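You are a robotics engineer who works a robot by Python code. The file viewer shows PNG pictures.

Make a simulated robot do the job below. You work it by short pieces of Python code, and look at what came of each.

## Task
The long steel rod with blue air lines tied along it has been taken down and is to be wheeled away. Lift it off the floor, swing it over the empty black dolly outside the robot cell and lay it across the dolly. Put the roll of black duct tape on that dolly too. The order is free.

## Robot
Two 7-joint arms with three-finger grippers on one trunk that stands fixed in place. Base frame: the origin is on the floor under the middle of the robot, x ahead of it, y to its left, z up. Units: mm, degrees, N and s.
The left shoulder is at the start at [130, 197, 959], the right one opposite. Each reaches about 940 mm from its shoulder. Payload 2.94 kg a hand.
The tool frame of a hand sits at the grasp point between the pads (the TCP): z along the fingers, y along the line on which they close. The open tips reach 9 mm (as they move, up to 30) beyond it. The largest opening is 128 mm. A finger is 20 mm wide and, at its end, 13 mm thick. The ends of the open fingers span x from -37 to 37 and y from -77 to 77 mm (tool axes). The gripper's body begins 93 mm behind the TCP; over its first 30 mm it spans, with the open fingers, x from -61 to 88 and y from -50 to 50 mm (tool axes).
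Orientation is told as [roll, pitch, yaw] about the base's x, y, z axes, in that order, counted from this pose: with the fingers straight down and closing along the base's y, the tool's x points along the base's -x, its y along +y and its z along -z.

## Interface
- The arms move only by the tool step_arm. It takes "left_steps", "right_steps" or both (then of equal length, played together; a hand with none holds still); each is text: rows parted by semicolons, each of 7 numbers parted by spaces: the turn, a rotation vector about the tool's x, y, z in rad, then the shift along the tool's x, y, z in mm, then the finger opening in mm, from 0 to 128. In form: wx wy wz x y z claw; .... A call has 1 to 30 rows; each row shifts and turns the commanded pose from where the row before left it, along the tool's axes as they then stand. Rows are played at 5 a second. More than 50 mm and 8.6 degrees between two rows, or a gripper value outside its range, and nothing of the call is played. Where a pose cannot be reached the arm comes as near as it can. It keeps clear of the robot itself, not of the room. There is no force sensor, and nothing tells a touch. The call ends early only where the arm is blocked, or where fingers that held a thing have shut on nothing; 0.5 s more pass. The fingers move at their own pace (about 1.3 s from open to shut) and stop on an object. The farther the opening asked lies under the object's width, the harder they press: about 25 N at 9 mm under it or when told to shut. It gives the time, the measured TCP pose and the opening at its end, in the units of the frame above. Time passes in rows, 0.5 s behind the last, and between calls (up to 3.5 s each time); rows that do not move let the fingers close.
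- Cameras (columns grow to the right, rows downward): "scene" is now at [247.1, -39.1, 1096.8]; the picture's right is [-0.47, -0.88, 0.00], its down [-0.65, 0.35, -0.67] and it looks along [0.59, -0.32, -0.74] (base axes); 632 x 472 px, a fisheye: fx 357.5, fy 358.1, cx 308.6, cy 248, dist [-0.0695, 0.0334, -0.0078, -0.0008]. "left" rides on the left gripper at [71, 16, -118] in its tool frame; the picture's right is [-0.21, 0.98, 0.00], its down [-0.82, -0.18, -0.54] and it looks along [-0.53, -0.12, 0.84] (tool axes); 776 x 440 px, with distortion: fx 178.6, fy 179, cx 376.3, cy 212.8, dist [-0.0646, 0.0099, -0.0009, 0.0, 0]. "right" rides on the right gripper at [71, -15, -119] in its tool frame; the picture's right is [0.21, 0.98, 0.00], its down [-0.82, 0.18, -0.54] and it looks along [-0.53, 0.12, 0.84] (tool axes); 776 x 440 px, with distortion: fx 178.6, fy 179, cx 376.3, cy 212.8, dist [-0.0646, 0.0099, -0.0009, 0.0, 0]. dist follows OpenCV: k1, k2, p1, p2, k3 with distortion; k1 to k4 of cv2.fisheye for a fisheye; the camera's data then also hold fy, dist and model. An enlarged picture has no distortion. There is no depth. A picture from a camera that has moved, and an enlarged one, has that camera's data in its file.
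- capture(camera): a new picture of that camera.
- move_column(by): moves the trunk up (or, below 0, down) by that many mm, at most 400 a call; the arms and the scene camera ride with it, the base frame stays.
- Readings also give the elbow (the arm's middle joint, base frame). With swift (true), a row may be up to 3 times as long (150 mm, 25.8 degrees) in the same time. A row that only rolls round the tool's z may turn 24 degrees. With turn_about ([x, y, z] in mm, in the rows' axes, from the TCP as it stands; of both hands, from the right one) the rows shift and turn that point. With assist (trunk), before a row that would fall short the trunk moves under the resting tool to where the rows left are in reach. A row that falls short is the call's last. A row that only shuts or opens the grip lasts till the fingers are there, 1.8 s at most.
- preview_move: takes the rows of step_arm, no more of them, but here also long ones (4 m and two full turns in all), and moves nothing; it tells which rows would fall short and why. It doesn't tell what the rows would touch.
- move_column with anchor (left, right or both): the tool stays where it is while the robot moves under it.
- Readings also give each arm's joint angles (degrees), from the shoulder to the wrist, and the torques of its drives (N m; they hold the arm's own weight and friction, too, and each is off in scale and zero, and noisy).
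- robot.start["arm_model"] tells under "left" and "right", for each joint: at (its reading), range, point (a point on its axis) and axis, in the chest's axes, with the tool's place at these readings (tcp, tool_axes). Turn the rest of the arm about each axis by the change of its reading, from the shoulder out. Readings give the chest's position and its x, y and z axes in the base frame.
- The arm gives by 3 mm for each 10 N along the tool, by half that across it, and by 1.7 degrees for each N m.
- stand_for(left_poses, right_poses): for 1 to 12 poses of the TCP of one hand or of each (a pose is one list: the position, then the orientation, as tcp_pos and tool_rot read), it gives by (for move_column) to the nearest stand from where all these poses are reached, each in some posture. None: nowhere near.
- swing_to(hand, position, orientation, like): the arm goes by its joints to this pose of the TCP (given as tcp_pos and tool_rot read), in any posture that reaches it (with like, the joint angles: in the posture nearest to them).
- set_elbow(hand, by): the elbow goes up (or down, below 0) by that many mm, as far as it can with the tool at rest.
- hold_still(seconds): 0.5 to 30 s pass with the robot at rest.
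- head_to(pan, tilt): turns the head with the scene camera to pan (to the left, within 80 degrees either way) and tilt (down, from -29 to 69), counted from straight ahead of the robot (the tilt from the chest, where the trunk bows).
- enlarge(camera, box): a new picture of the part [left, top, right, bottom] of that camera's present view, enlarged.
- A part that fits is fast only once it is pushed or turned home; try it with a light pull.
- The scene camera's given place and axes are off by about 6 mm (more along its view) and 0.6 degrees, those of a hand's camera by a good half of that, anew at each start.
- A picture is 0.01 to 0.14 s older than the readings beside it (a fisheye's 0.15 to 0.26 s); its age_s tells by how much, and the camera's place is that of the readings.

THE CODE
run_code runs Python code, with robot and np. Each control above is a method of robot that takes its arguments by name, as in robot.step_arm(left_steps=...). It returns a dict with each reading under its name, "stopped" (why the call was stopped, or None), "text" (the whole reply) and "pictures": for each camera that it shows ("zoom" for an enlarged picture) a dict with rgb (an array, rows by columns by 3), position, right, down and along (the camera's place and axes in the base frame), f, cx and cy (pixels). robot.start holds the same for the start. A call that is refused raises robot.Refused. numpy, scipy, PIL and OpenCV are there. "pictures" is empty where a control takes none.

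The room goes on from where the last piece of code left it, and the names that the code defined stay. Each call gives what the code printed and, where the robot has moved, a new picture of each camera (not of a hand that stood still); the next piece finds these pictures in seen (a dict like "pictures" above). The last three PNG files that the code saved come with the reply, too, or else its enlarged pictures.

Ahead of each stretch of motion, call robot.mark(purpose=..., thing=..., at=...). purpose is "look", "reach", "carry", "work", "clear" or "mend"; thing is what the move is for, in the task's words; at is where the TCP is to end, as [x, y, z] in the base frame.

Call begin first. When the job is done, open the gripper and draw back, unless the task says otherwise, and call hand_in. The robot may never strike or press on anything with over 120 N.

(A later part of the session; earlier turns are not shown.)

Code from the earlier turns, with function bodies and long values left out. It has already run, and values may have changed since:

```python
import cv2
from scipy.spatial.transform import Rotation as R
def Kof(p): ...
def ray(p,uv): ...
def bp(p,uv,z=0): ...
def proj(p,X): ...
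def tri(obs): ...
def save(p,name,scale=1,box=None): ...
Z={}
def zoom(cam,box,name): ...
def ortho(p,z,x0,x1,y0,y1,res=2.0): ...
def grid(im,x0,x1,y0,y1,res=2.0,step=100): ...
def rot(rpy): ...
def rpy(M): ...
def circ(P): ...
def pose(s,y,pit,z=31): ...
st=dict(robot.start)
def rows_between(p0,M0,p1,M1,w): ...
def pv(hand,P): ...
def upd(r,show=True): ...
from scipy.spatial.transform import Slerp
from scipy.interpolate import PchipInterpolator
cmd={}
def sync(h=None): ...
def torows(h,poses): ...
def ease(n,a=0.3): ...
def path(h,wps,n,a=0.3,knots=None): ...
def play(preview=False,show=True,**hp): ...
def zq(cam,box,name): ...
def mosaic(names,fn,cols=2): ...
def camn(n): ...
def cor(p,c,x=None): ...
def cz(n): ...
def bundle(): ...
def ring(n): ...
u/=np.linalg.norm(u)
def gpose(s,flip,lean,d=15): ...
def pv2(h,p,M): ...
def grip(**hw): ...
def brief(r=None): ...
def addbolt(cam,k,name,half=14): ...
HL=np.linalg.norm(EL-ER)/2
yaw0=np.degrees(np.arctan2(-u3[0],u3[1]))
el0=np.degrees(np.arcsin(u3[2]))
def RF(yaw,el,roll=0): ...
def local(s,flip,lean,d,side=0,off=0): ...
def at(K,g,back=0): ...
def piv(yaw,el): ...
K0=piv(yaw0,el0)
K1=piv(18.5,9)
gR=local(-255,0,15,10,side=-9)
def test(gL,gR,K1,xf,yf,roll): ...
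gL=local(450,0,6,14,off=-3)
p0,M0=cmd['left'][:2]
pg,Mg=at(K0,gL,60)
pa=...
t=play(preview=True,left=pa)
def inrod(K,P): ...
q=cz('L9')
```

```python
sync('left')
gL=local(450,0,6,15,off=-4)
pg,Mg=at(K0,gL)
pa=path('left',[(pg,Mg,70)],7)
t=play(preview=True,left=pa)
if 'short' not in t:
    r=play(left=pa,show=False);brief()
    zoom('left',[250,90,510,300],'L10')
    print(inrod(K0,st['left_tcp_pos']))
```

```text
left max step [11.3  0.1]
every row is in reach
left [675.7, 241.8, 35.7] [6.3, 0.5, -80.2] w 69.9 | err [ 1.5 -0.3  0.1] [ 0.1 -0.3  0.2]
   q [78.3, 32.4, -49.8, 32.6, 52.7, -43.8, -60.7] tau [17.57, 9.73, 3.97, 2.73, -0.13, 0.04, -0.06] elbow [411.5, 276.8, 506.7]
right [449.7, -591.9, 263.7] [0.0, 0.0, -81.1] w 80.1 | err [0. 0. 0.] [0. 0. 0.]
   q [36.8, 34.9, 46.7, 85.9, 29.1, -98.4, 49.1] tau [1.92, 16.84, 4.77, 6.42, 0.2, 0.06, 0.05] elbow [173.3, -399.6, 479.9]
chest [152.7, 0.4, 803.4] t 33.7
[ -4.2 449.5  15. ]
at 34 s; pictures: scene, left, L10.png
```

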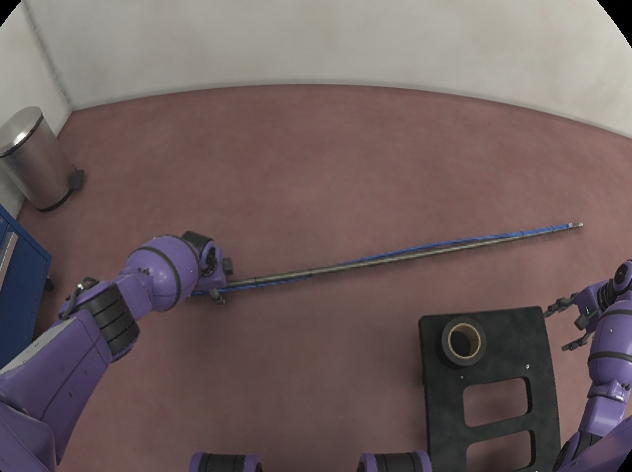

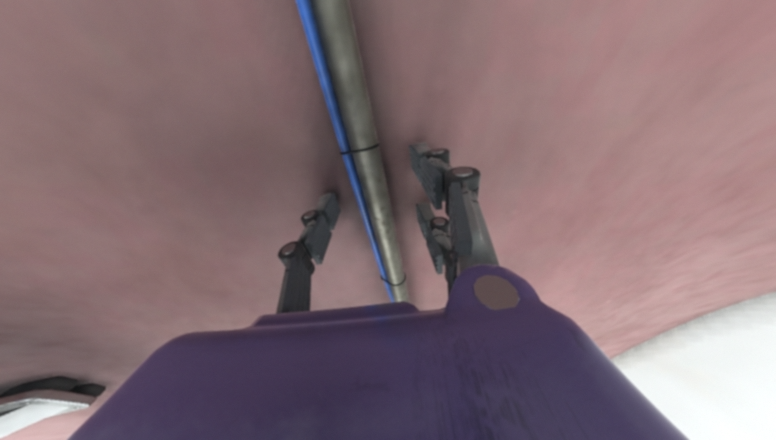

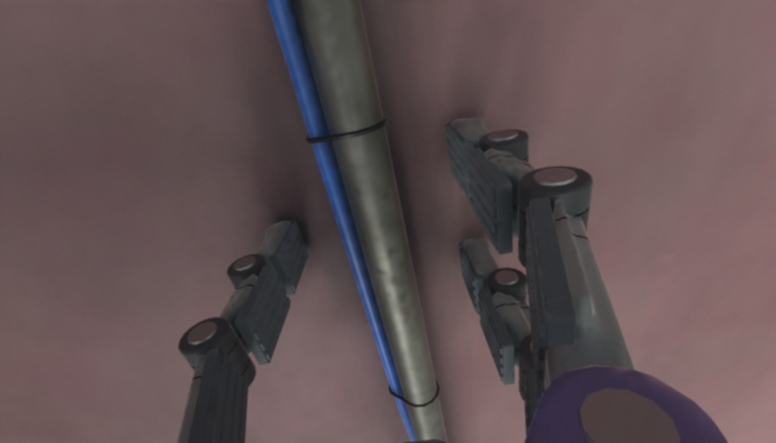

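```python
r=grip(left=0);brief()
zoom('left',[250,90,510,300],'L11')
```

```text
left [675.2, 241.1, 35.4] [6.2, 0.6, -80.2] w 27.7 | err [ 1.  -1.  -0.2] [ 0.2 -0.2  0.2]
   q [78.2, 32.5, -49.9, 32.9, 52.5, -44.0, -60.4] tau [19.53, 10.1, 4.45, 2.13, -0.36, 0.56, -0.17] elbow [411.0, 281.0, 501.9]
right [449.7, -591.9, 263.7] [0.0, 0.0, -81.1] w 80.1 | err [0. 0. 0.] [0. 0. 0.]
   q [36.8, 34.9, 46.7, 85.9, 29.1, -98.4, 49.1] tau [1.87, 16.63, 5.23, 6.79, 0.14, 0.02, 0.12] elbow [173.3, -399.6, 479.9]
chest [152.8, 0.4, 803.4] t 34.9
at 35 s; pictures: scene, left, L11.png
```

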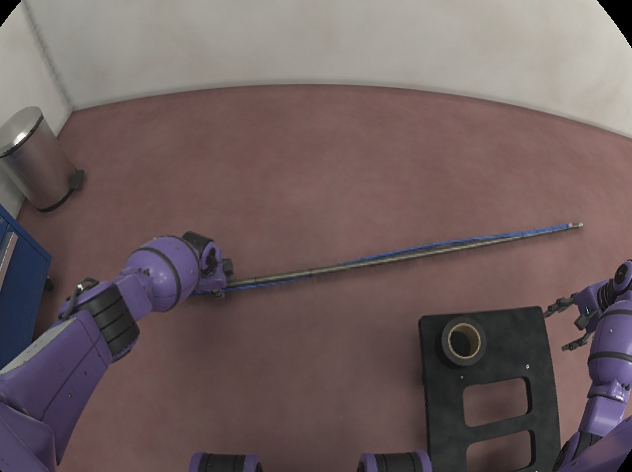

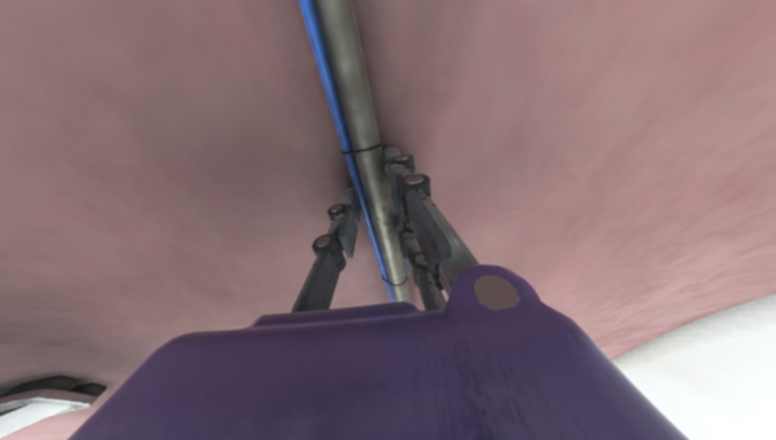

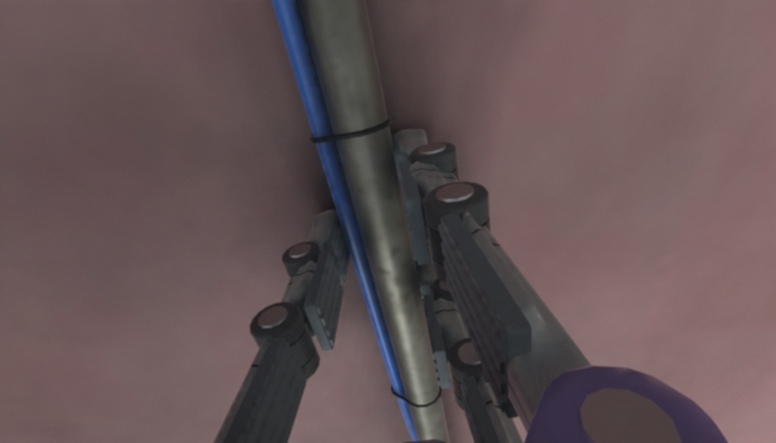

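```python
def rel(K,h): return (cmd[h][0]-K[0])@K[1],K[1].T@cmd[h][1]
gL=rel(K0,'left')
K1=piv(18.5,8)
robot.mark(purpose="carry",thing="steel rod: raise its near end and draw it into both hands' reach",at=[float(v) for v in at(K1,gL)[0]])
ya,ea=yaw0+0.5,2.0
pa=[(*at(piv(yaw0+(ya-yaw0)*s**2,el0+(ea-el0)*s),gL),0) for s in ease(6)]
t=play(preview=True,left=pa)
if 'short' not in t:
    r=play(left=pa,show=False);brief()
    zoom('left',[250,90,510,300],'L12')
```

```text
left max step [8.7 0.4]
every row is in reach
left [663.6, 237.8, 71.5] [5.8, 2.3, -79.7] w 27.7 | err [ 0.9 -1.  -2. ] [0.3 0.2 0.2]
   q [75.1, 40.4, -52.4, 52.3, 47.2, -52.4, -47.0] tau [22.03, 13.15, 8.41, 3.86, -0.63, 0.08, -0.16] elbow [393.9, 328.4, 514.3]
right [449.7, -591.9, 263.6] [0.0, 0.0, -81.1] w 80.1 | err [ 0.   0.  -0.1] [0. 0. 0.]
   q [36.8, 34.9, 46.6, 85.7, 29.1, -98.3, 49.0] tau [2.66, 16.46, 4.66, 6.59, 0.09, 0.14, 0.06] elbow [171.1, -403.0, 478.1]
chest [152.8, -0.3, 803.7] t 36.5
at 37 s; pictures: scene, left, L12.png
```

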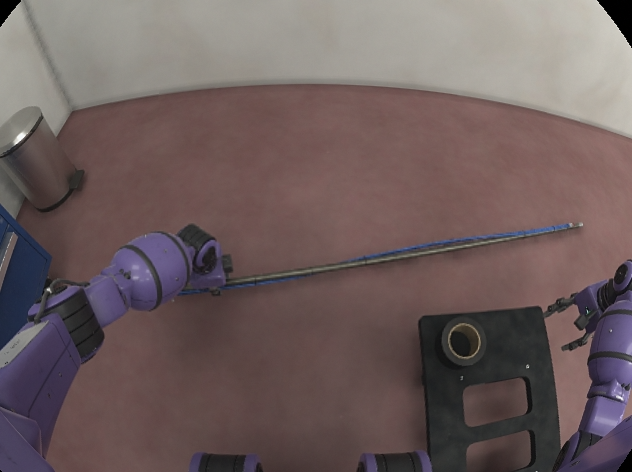

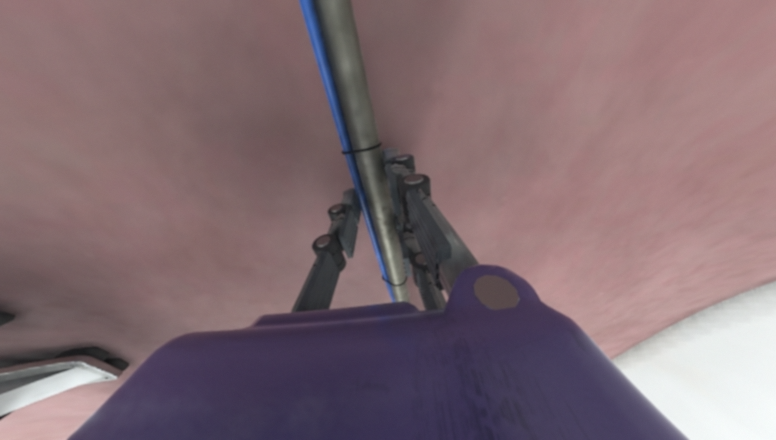

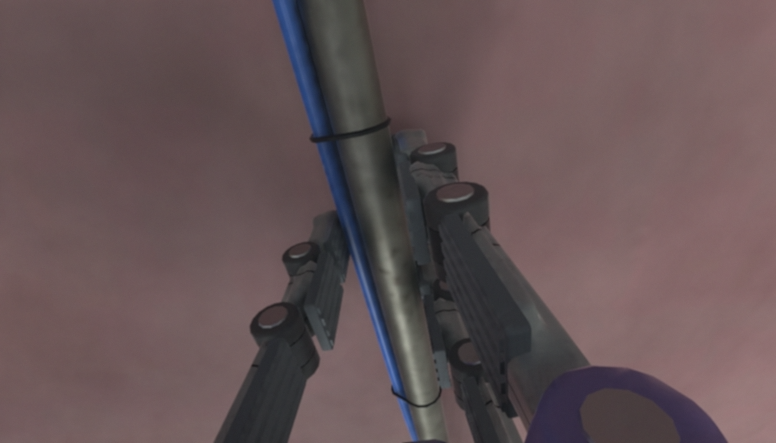

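```python
sync('right')
n=16
pa=[(*at(piv(ya+(18.5-ya)*s,ea+(8-ea)*s),gL),0) for s in ease(n)]
gR=local(-255,0,15,10,side=-9,off=5)
pg,Mg=at(K1,gR,70)
pb=path('right',[((pg+cmd['right'][0])/2+[20,10,20],Slerp([0,1],R.from_matrix([cmd['right'][1],Mg]))(0.58).as_matrix(),80),(pg,Mg,80)],n)
t=play(preview=True,left=pa+[pa[-1]],right=pb+[(*at(K1,gR),80)])
if 'short' not in t:
    r=play(left=pa,right=pb,show=False);brief()
    zoom('left',[250,90,510,300],'L13');zoom('right',[230,0,560,310],'R13');zoom('scene',[20,200,330,440],'S13')
```

```text
left max step [19.6  0.8]
right max step [70.   1.4]
every row is in reach
left [473.8, 173.9, 212.4] [6.3, 8.2, -71.4] w 27.7 | err [-0.9 -1.7 -3.3] [ 0.3 -0.2  0.1]
   q [60.1, 54.7, -53.1, 113.3, 30.8, -87.0, -3.3] tau [13.42, 9.14, 9.56, 8.65, -0.53, -0.77, -0.21] elbow [319.9, 425.7, 533.9]
right [687.8, -485.8, 178.8] [14.8, -0.9, -73.9] w 80.1 | err [ 2.2  0.2 -1.3] [-0.2 -0.  -0.1]
   q [63.5, 33.2, 33.6, 53.8, 24.0, -70.8, 44.7] tau [12.4, 15.34, 2.38, 7.74, 0.47, 0.42, 0.14] elbow [335.8, -346.1, 483.5]
chest [152.7, -0.4, 803.2] t 40.0
at 40 s; pictures: scene, right, left, L13.png, R13.png, S13.png
```

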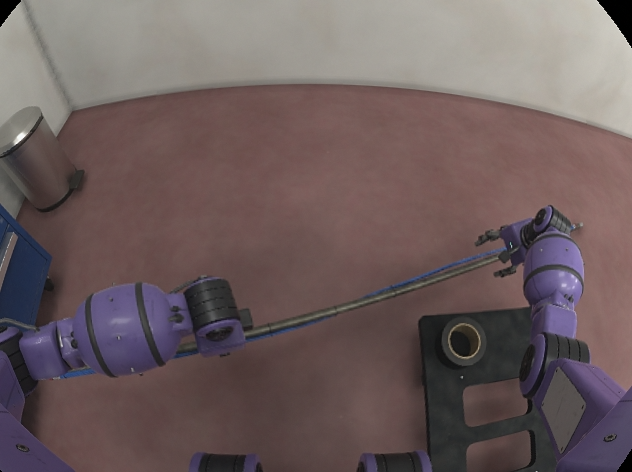

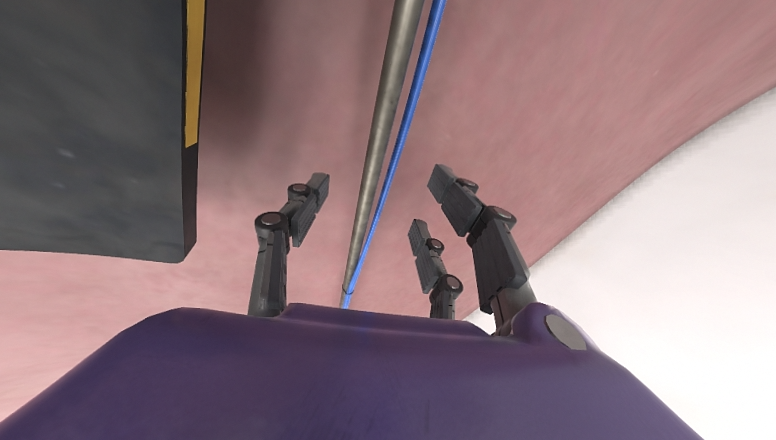

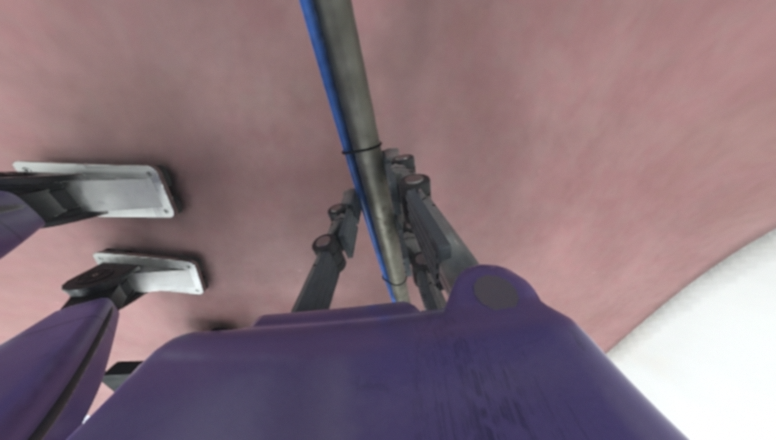

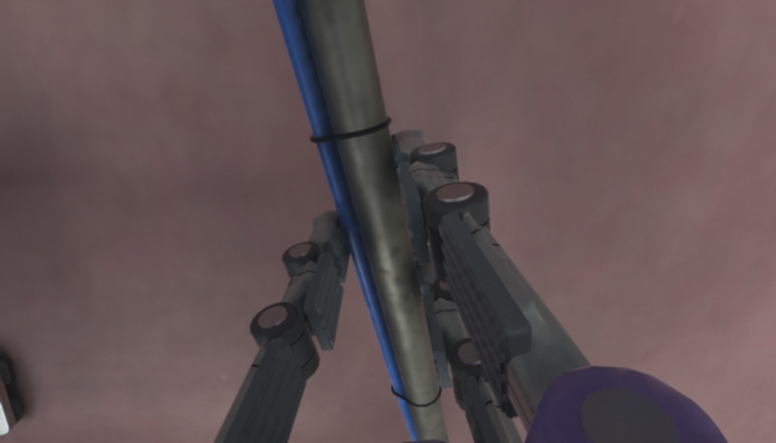

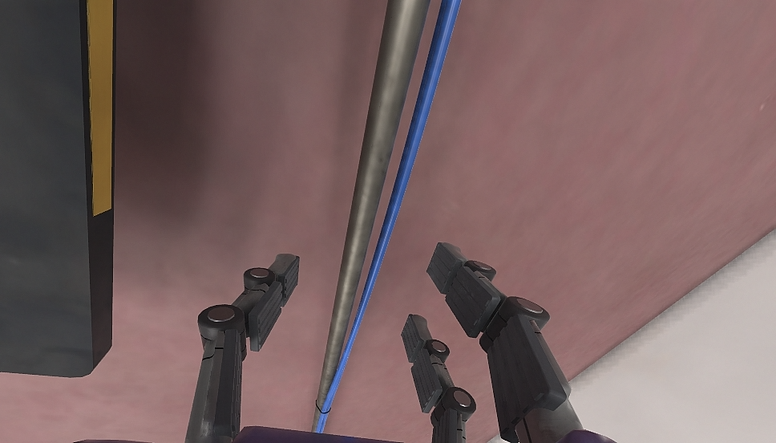

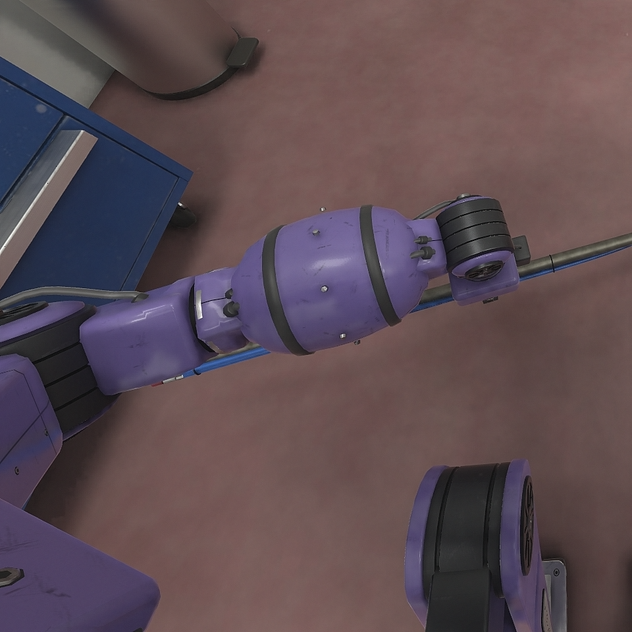

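```python
zoom('scene',[420,215,530,305],'S13b')
q=cz('R13')
def hitplane(q,uv,K,zz=0):
    o=inrod(K,q['position']);v=ray(q,uv)@K[1];t=(zz-o[2])/v[:,2];return o+v*t[:,None]
im=Z['R13']['rgb'].astype(int)
for row in(20,100,160,200,240,280,340):
    seg=im[row,300:470] if row<235 else im[row,305:400];x0=300 if row<235 else 305
    steel=np.nonzero((seg[:,0]-seg[:,1]<18)&(seg[:,2]-seg[:,0]<5))[0]+x0;blue=np.nonzero(seg[:,2]-seg[:,0]>25)[0]+x0
    P=hitplane(q,[[steel.min()-.5,row],[steel[steel<steel.min()+50][np.nonzero(np.r_[np.diff(steel[steel<steel.min()+50]),9]>1)[0][0]]+.5,row],[blue.min()-.5,row],[blue.max()+.5,row]],K1,-1.5)
    print(row,P[:,0],P[0,1].round())
print('cam in rod frame',inrod(K1,q['position']))
qs=cz('S13b');im=Z['S13b']['rgb'].copy()
for s_ in range(-300,50,50):
    uv=proj(qs,K1[0]+K1[1]@[0,s_,-1.5])[0];cv2.circle(im,(int(uv[0]),int(uv[1])),2,(255,0,0),-1)
save(im,'S13b.png')
```

```text
20 [-10.   11.   17.3  27.1] -127.0
100 [-10.2  11.4  18.2  28.4] -157.0
160 [-9.6 11.1 19.7 29.2] -187.0
200 [-9.4 11.4 20.1 29.1] -213.0
240 [-9.  11.7 19.8 28.9] -246.0
280 [-8.6 12.2 19.3 28.7] -287.0
340 [-8.3 11.8 17.  24.9] -378.0
cam in rod frame [ -56.  -156.5  171.8]
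at 40 s; pictures: S13b.png
```

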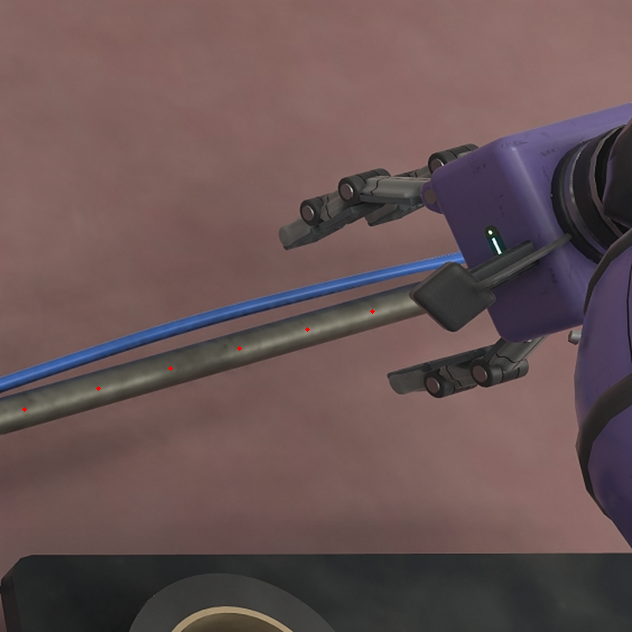

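```python
sync('right')
gR=local(-255,0,15,12,side=-9,off=9)
pg,Mg=at(K1,gR)
pb=path('right',[(pg,Mg,80)],7)
t=play(preview=True,right=pb)
if 'short' not in t:
    robot.mark(purpose="reach",thing="steel rod, right hand beyond its middle",at=[float(v) for v in pg])
    r=play(right=pb,show=False);brief()
    zoom('right',[230,60,560,310],'R14')
    print(inrod(K1,st['right_tcp_pos']))
```

```text
right max step [12.3  0. ]
every row is in reach
left [474.0, 174.0, 212.3] [6.3, 8.2, -71.4] w 27.7 | err [-0.7 -1.6 -3.4] [ 0.3 -0.2  0.1]
   q [60.1, 54.7, -53.1, 113.3, 30.9, -87.0, -3.4] tau [14.03, 8.43, 9.35, 9.41, -0.59, -0.56, -0.15] elbow [319.9, 425.7, 533.9]
right [704.4, -480.8, 116.3] [14.9, -0.7, -73.9] w 80.1 | err [-1.9 -0.2  1.9] [ 0.  -0.  -0.1]
   q [75.4, 37.1, 32.6, 22.0, 24.5, -52.3, 36.0] tau [14.51, 15.25, 0.66, 6.77, 0.36, 0.26, 0.15] elbow [402.4, -346.5, 529.4]
chest [152.7, -0.3, 803.2] t 41.9
[   4.  -252.4   13.3]
at 42 s; pictures: scene, right, R14.png
```

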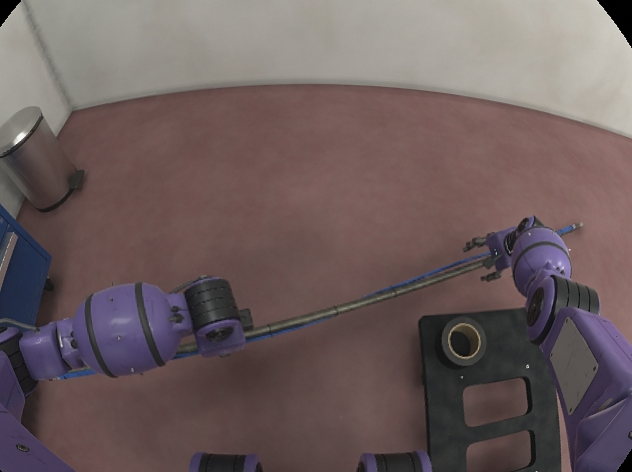

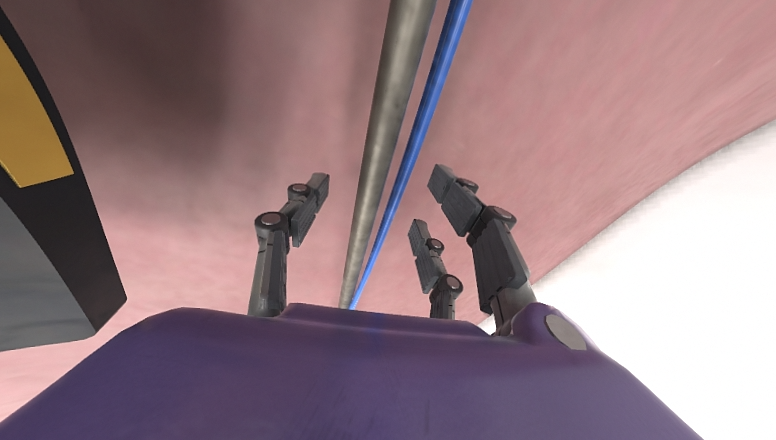

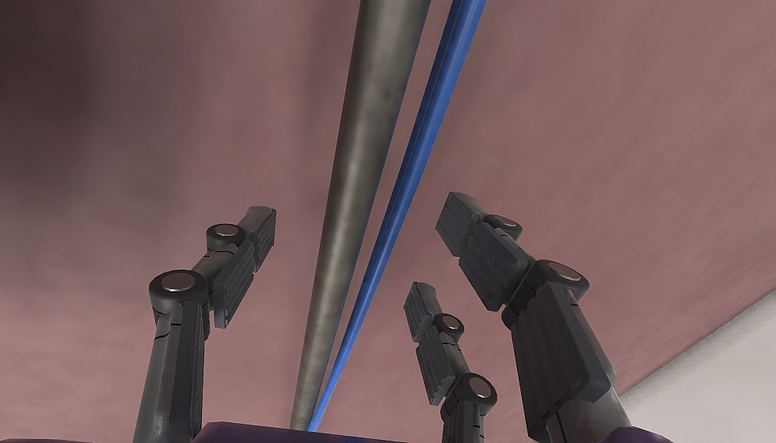

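```python
def rodaxis(q,e1,e2,r=10.65):
    a=ray(q,e1);b=ray(q,e2);n1=np.linalg.svd(a)[2][-1];n2=np.linalg.svd(b)[2][-1]
    if n1@b.mean(0)<0:n1=-n1
    if n2@a.mean(0)<0:n2=-n2
    d=np.cross(n1,n2);d/=np.linalg.norm(d);d*=np.sign(d[1])
    return q['position']+np.linalg.solve(np.array([n1,n2,d]),[r,r,0]),d
def edges(name,rows,xr):
    im=cv2.GaussianBlur(Z[name]['rgb'],(1,5),0).astype(int);A=[];B=[];Bl=[]
    for row in rows:
        x0,x1=xr(row);seg=im[row,x0:x1]
        m=((seg[:,0]-seg[:,1]<20)&(seg[:,2]-seg[:,0]<5)).astype(np.uint8)
        idx=np.nonzero(m)[0];runs=np.split(idx,np.nonzero(np.diff(idx)>1)[0]+1);run=max(runs,key=len)
        A.append([run[0]+x0-.5,row]);B.append([run[-1]+x0+.5,row])
    return A,B
A,B=edges('R14',range(10,410,10),lambda r:(int(345-r*.15),int(450-r*.27)))
P,d=rodaxis(cz('R14'),A,B)
Mr=rot(st['right_tool_rot']);pl_=(P-st['right_tcp_pos'])@Mr;dl=d@Mr
for x in(-27,0,27): print('tool frame',pl_+dl*(x-pl_[0])/dl[0])
Pk=inrod(K1,P);dk=d@K1[1];print(Pk+dk*(-255-Pk[1])/dk[1],dk*100)
print('model',(K1[0]+K1[1]@[1.3,-255,-1.5]-st['right_tcp_pos'])@Mr)
```

```text
tool frame [-27.   -7.4  31.1]
tool frame [ 0.  -7.6 26.1]
tool frame [27.  -7.8 21.2]
[   3.4 -255.   -13.5] [ -1.1 100.    2.2]
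model [-0.4 -6.5 13.8]
at 42 s; pictures: none, as the robot has not moved
```

```python
A2,B2=edges('R13',range(10,370,10),lambda r:(int(372-r*.17),int(436-r*.245)))
for r_ in(9.5,10,10.65,11):
    o=[]
    for n_,a,b in(('R14',A,B),('R13',A2,B2)):
        P,d=rodaxis(cz(n_),a,b,r_);Pk=inrod(K1,P);dk=d@K1[1];o.append((Pk+dk*(-200-Pk[1])/dk[1],dk*100))
    print(r_,o)
zoom('right',[330,120,440,185],'R14b');zoom('scene',[450,225,520,295],'S14')
```

```text
9.5 [(array([  -1.7, -200. ,    0.9]), array([ -1.1, 100. ,   2.2])), (array([  -2.7, -200. ,    9. ]), array([ -0.8, 100. ,   0.1]))]
10 [(array([   0.2, -200. ,   -4.9]), array([ -1.1, 100. ,   2.2])), (array([   0.1, -200. ,    0.4]), array([ -0.8, 100. ,   0.1]))]
10.65 [(array([   2.8, -200. ,  -12.4]), array([ -1.1, 100. ,   2.2])), (array([   3.7, -200. ,  -10.7]), array([ -0.8, 100. ,   0.1]))]
11 [(array([   4.1, -200. ,  -16.4]), array([ -1.1, 100. ,   2.2])), (array([   5.7, -200. ,  -16.7]), array([ -0.8, 100. ,   0.1]))]
at 42 s; pictures: R14b.png, S14.png
```

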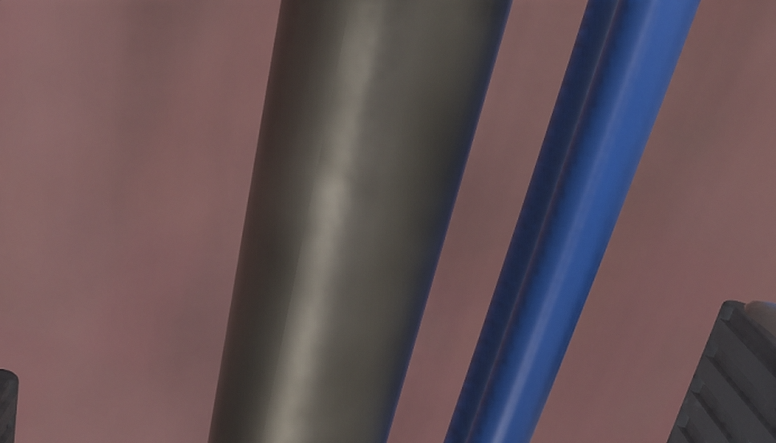

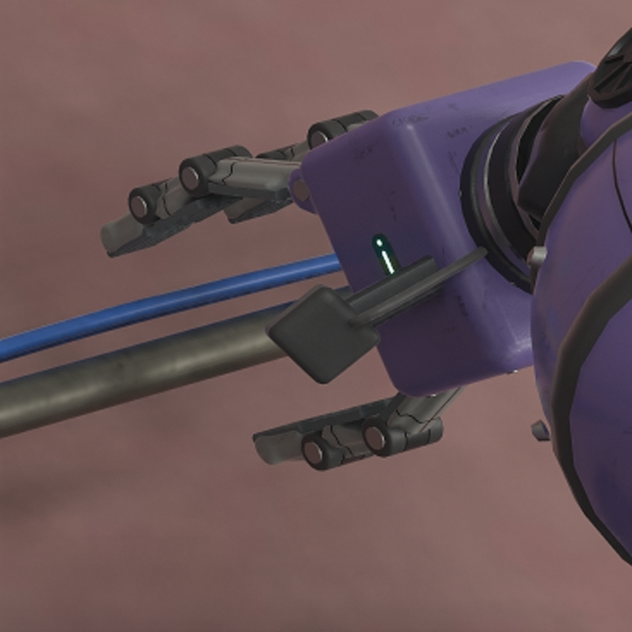

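```python
from scipy.ndimage import map_coordinates
def refine(name,a,b,half=6):
    im=Z[name]['rgb'][...,0].astype(float);a=np.array(a,float);b=np.array(b,float);t=(b-a)/np.linalg.norm(b-a);nn=np.array([-t[1],t[0]]);out=[]
    o=np.arange(-half,half+.01,.25)
    for f in np.linspace(0.05,.95,12):
        c=a+(b-a)*f;pr=np.mean([map_coordinates(im,((c+t*k)[None]+o[:,None]*nn).T[::-1],order=1) for k in range(-6,7)],0)
        g=np.abs(np.gradient(cv2.GaussianBlur(pr[None],(0,0),2,borderType=cv2.BORDER_REPLICATE)[0]));w=np.clip(g-.6*g.max(),0,None);out.append(c+nn*(o@w/w.sum()))
    return np.array(out)
e1=refine('S3c',(262,307),(350,293),4);e2=refine('S3c',(290,333),(380,319),4)
q=cz('S3c')
for r_ in(10.3,10.65,11,11.5):
    P,d=rodaxis(q,e1,e2,r_)
def diam(q,e1,e2,K):
    o=inrod(K,q['position']);a=ray(q,e1)@K[1];b=ray(q,e2)@K[1]
    return abs(np.arctan2(a[:,0],-a[:,2]).mean()-np.arctan2(b[:,0],-b[:,2]).mean())*np.hypot(o[0],o[2])
print('diam',diam(q,e1,e2,K0))
print('diam z1',diam(cz('z1'),refine('z1',(65,488),(140,437),4),refine('z1',(110,497),(250,394),4),K0))
print('diam R2',diam(cz('R2rod'),refine('R2rod',(465,20),(262,400),5),refine('R2rod',(493,20),(283,400),5),K0))
a=refine('R14b',(281,0),(208,442));b=refine('R14b',(512,0),(387,442))
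for r_ in(10,10.3,10.65,11):
    P,d=rodaxis(cz('R14b'),a,b,r_);pl_=(P-st['right_tcp_pos'])@Mr;dl=d@Mr
    print(r_,[pl_+dl*(x-pl_[0])/dl[0] for x in(-27,0,27)])
```

```text
diam 19.80134649997408
diam z1 19.73876931404979
diam R2 26.762635455147926
10 [array([-27. ,  -8. ,  14.6]), array([ 0. , -8.1, 10.3]), array([27. , -8.2,  6. ])]
10.3 [array([-27. ,  -7.7,  18.1]), array([ 0. , -7.9, 13.8]), array([27. , -8. ,  9.5])]
10.65 [array([-27. ,  -7.5,  22.2]), array([ 0. , -7.6, 17.9]), array([27. , -7.7, 13.6])]
11 [array([-27. ,  -7.2,  26.3]), array([ 0. , -7.3, 22. ]), array([27. , -7.4, 17.6])]
at 42 s; pictures: none, as the robot has not moved
```

```python
r=grip(right=0);brief()
zoom('right',[230,60,560,310],'R15')
gL=rel(K1,'left');gRc=rel(K1,'right')
def KK(v): return np.array(v[:3],float),RF(*v[3:])
def rodpath(W,n,knots,a=.3):
    return PchipInterpolator(knots,np.array(W,float))(np.clip(ease(n,a),0,1))
v1=list(K1[0])+[18.5,8,0]
V=rodpath([v1,[598,-278,222,15,1.8,0],[430,-420,240,3.5,1.3,5],[348,-458,215,0,1.3,8],[340,-460,175,0,1.3,8]],30,[0,.3,.68,.89,1])
pa=[(*at(KK(v),gL),0) for v in V];pb=[(*at(KK(v),gRc),0) for v in V]
t=play(preview=True,left=pa,right=pb)
ss=np.linspace(-HL,HL,400)
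def clear(v):
    c,A=KK(v);P=c+ss[:,None]*A[:,1]
    dt=np.hypot(np.clip(np.linalg.norm(P[:,:2]-[471,-349],axis=1)-57,0,None),np.clip(P[:,2]-185,0,None)).min()
    dd=np.linalg.norm(P-np.clip(P,[-58,-636,0],[556,-263,136]),axis=1).min()
    return round(dt),round(dd),P[0].round(),P[-1].round()
for v in V[::3]: print(clear(v))
```

```text
left [473.7, 173.8, 212.4] [6.2, 8.1, -71.4] w 27.7 | err [-1.  -1.8 -3.3] [ 0.2 -0.2  0.1]
   q [60.1, 54.7, -53.1, 113.3, 30.9, -86.9, -3.4] tau [14.01, 9.54, 10.27, 9.38, -1.06, -0.3, -0.09] elbow [319.9, 425.7, 533.9]
right [705.2, -479.9, 115.7] [15.1, -0.7, -74.4] w 35.9 | err [-1.1  0.7  1.3] [ 0.1 -0.2 -0.6]
   q [75.6, 37.1, 32.6, 21.8, 24.5, -52.0, 36.2] tau [13.73, 15.23, 0.53, 5.63, -0.02, -0.24, -0.23] elbow [404.5, -345.4, 531.4]
chest [152.7, -0.3, 803.2] t 43.2
left max step [20.8  1.7]
right max step [36.2  1.7]
every row is in reach
(118, 68, array([  908., -1102.,    14.]), array([333., 616., 265.]))
(117, 70, array([  903., -1109.,    59.]), array([336., 618., 261.]))
(106, 82, array([  881., -1128.,   137.]), array([345., 617., 253.]))
(93, 94, array([  839., -1158.,   191.]), array([360., 606., 250.]))
(61, 95, array([  755., -1207.,   206.]), array([373., 581., 255.]))
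(52, 95, array([  619., -1277.,   215.]), array([379., 536., 259.]))
(56, 99, array([  493., -1330.,   219.]), array([375., 494., 261.]))
(63, 90, array([  390., -1361.,   210.]), array([360., 467., 251.]))
(74, 69, array([  345., -1373.,   189.]), array([345., 456., 230.]))
(74, 41, array([  340., -1374.,   161.]), array([340., 454., 202.]))
at 43 s; pictures: scene, right, R15.png
```

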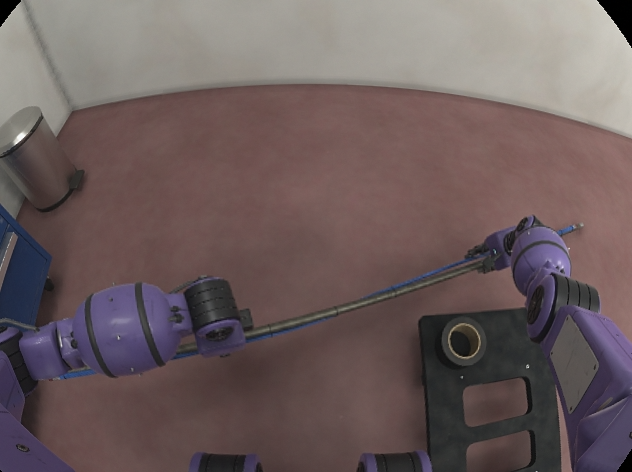

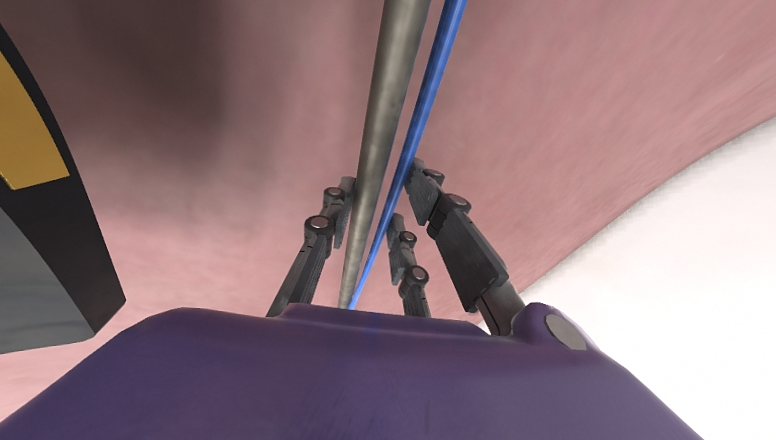

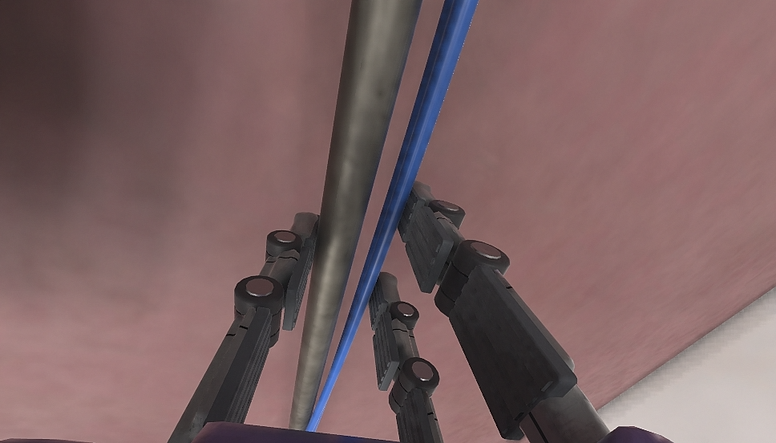

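```python
v2=[598,-278,222,15,1.8,0];v5=[340,-460,175,0,1.3,8]
robot.mark(purpose="carry",thing="steel rod across the black dolly",at=[float(x) for x in at(KK([340,-460,149,0,1.3,8]),gRc)[0]])
V=rodpath([v1,[619,-246,165,18.2,6.0,0],v2],12,[0,.3,1])
pa=[(*at(KK(v),gL),0) for v in V];pb=[(*at(KK(v),gRc),0) for v in V]
t=play(preview=True,left=pa,right=pb)
if 'short' not in t:
    r=play(left=pa,right=pb,show=False);brief()
    zoom('right',[230,60,560,310],'R16');zoom('left',[250,90,510,300],'L16')
```

```text
left max step [5.5 0.9]
right max step [14.6  0.9]
every row is in reach
left [475.7, 152.6, 250.1] [6.2, 2.1, -75.0] w 27.7 | err [-0.6 -2.  -0.9] [ 0.3 -0.1 -0. ]
   q [59.8, 57.6, -50.7, 120.4, 33.2, -85.1, -4.9] tau [12.7, 8.51, 8.99, 8.55, -0.75, 0.38, 0.04] elbow [316.2, 440.7, 547.4]
right [667.2, -521.0, 225.4] [15.3, -6.5, -78.0] w 35.9 | err [-2.1  0.2 -0.1] [ 0.4 -0.1 -0.6]
   q [57.3, 32.9, 34.9, 68.3, 21.2, -75.4, 51.2] tau [15.37, 19.85, 3.45, 11.27, 0.61, 0.73, -0.27] elbow [298.6, -353.3, 473.5]
chest [153.2, -1.1, 804.5] t 46.0
at 46 s; pictures: scene, right, left, R16.png, L16.png
```

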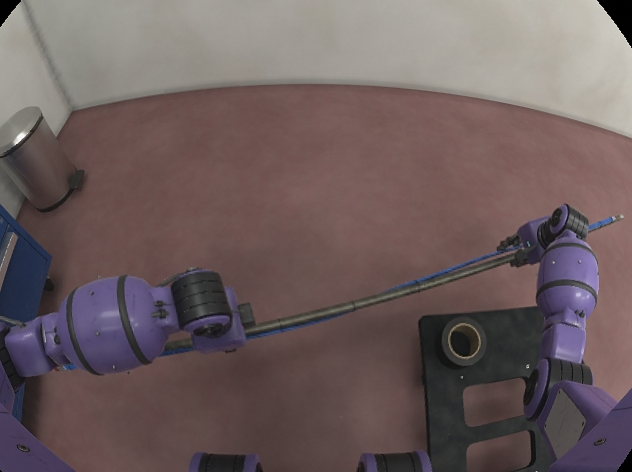

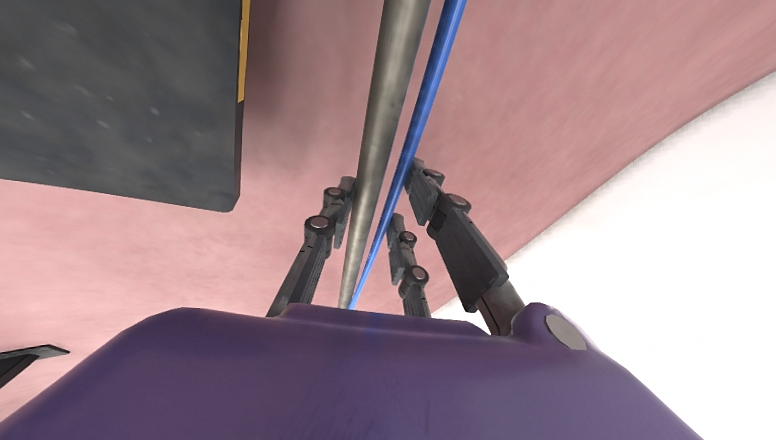

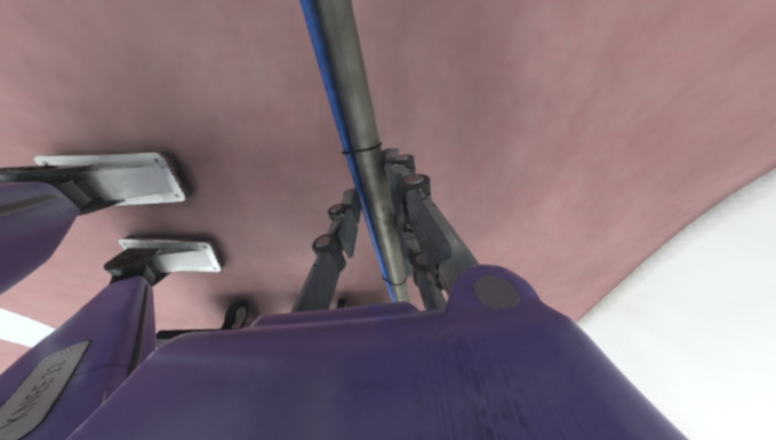

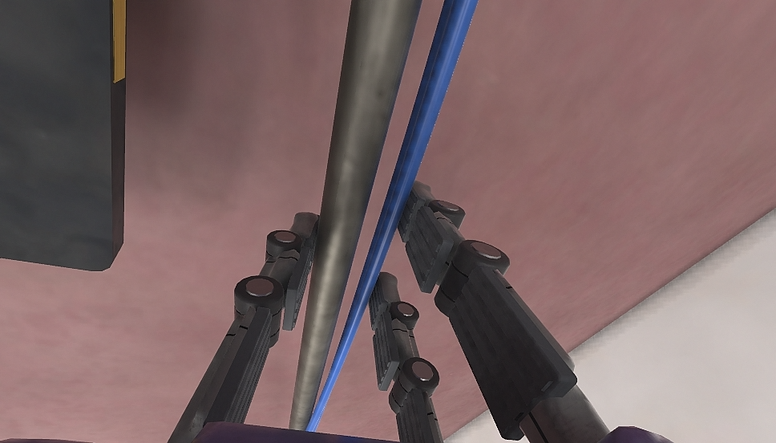

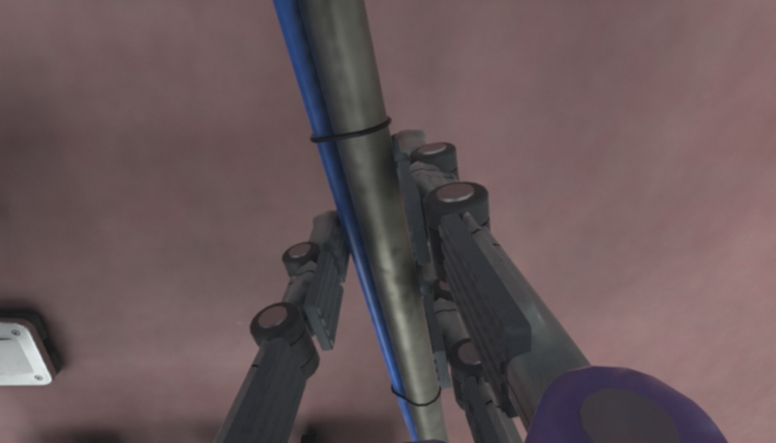

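```python
V=rodpath([v2,[540,-326,240,11.2,1.4,2],[420,-422,242,3.3,1.3,6],[348,-458,215,0,1.3,8],v5],26,[0,.2,.6,.85,1])
pa=[(*at(KK(v),gL),0) for v in V];pb=[(*at(KK(v),gRc),0) for v in V]
print([clear(v)[:2] for v in V])
vf=[340,-460,145,0,1.3,8]
t=play(preview=True,left=pa+[(*at(KK(vf),gL),0)],right=pb+[(*at(KK(vf),gRc),0)])
if 'short' not in t:
    r=play(left=pa,right=pb,show=False);brief()
    zoom('right',[200,0,600,310],'R17');zoom('left',[250,90,510,300],'L17');zoom('scene',[390,290,600,470],'S17')
```

```text
[(90, 94), (86, 94), (80, 95), (73, 97), (66, 99), (61, 101), (56, 101), (55, 99), (55, 98), (55, 99), (56, 99), (56, 100), (57, 101), (57, 101), (58, 101), (59, 100), (61, 96), (66, 90), (71, 83), (73, 76), (73, 68), (73, 58), (73, 49), (74, 41), (74, 37), (74, 35)]
left max step [30.   1.1]
right max step [30.   1.1]
every row is in reach
left [337.8, -11.4, 198.5] [-1.8, 1.5, -90.1] w 27.7 | err [ 1.2 -0.9 -2.3] [ 0.2 -0.2 -0.1]
   q [62.1, 34.1, -69.0, 113.5, 23.9, -92.4, -4.0] tau [9.43, 1.3, 5.31, 8.69, -0.4, -1.04, -0.07] elbow [311.1, 317.0, 459.0]
right [346.1, -712.2, 179.7] [7.3, -7.2, -91.4] w 35.9 | err [-1.4  1.1 -0.1] [ 0.4 -0.2 -0.3]
   q [29.9, 35.3, 56.2, 64.4, 33.5, -70.9, 38.5] tau [-3.82, 25.48, 7.29, 9.58, -0.63, 1.21, -0.67] elbow [130.8, -413.4, 490.2]
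chest [152.8, -1.3, 804.6] t 51.5
at 52 s; pictures: scene, right, left, R17.png, L17.png, S17.png
```

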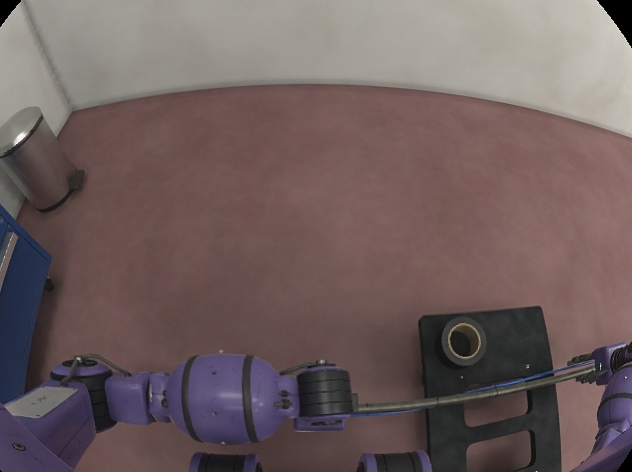

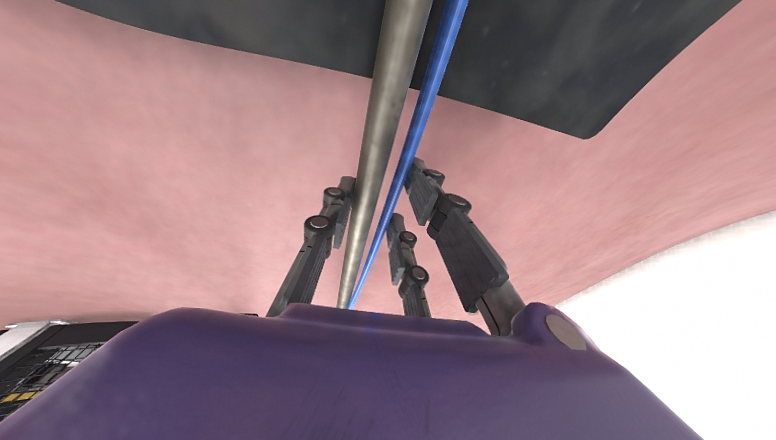

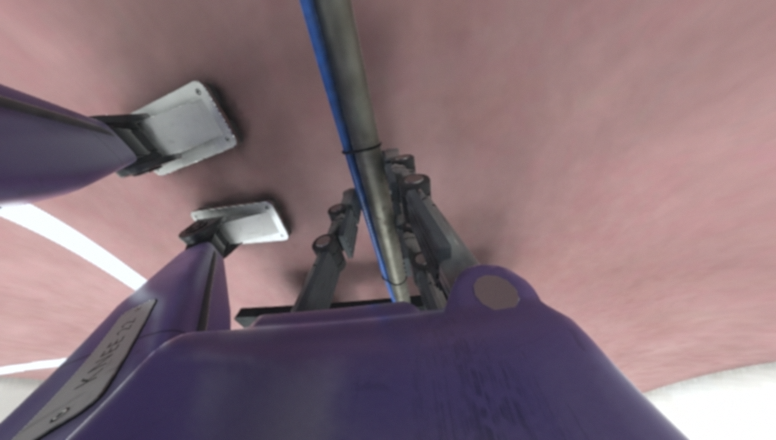

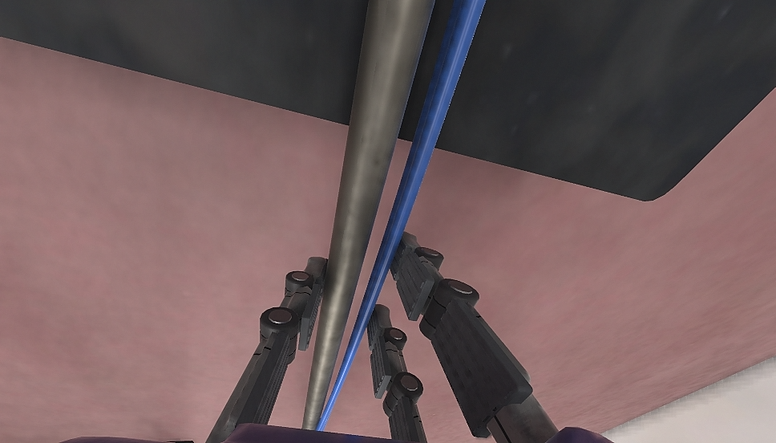

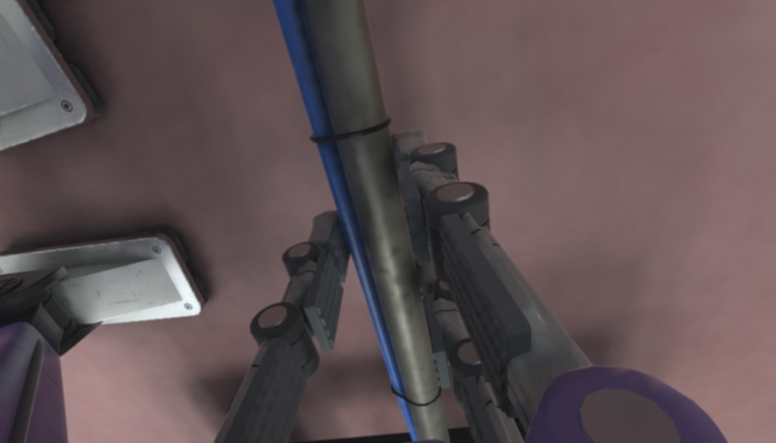

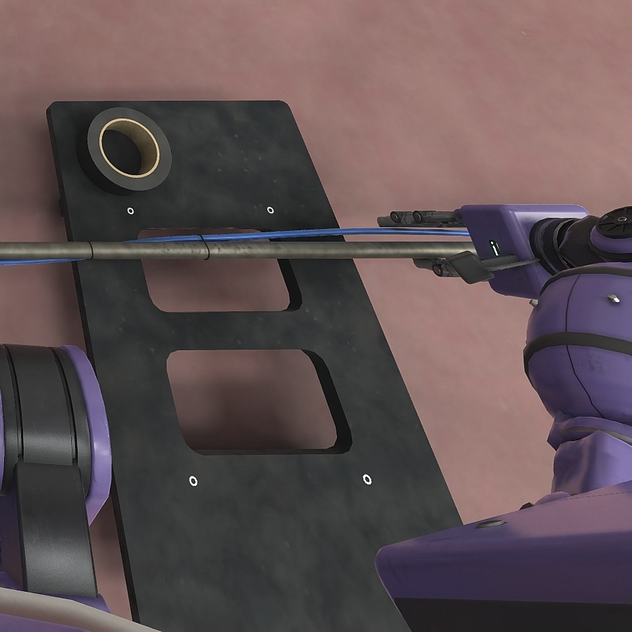

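```python
v6=[340,-460,148,0,1.3,8]
V=rodpath([v5,v6],8,[0,1],a=.45)
pa=[(*at(KK(v),gL),0) for v in V];pb=[(*at(KK(v),gRc),0) for v in V]
r=play(left=pa,right=pb,show=False);brief()
zoom('right',[200,0,600,310],'R18');zoom('left',[250,90,510,330],'L18');zoom('scene',[400,310,580,460],'S18')
```

```text
left [337.6, -14.1, 177.2] [-1.8, 1.5, -90.0] w 27.7 | err [ 1.  -3.6  3.4] [ 0.2 -0.2 -0. ]
   q [61.6, 33.3, -69.6, 109.6, 22.8, -89.2, -4.8] tau [7.52, 1.82, 4.27, 6.04, -0.44, 0.08, -0.1] elbow [303.7, 314.3, 459.7]
right [346.0, -713.9, 157.3] [7.2, -7.1, -91.2] w 35.9 | err [-1.5 -0.6  4.5] [ 0.5 -0.1 -0.1]
   q [31.7, 36.0, 55.5, 58.7, 33.5, -67.1, 36.4] tau [-3.89, 21.05, 5.05, 7.62, -0.57, 1.07, -0.64] elbow [140.7, -414.7, 491.1]
chest [152.9, -0.9, 804.6] t 53.6
at 54 s; pictures: scene, right, left, R18.png, L18.png, S18.png
```

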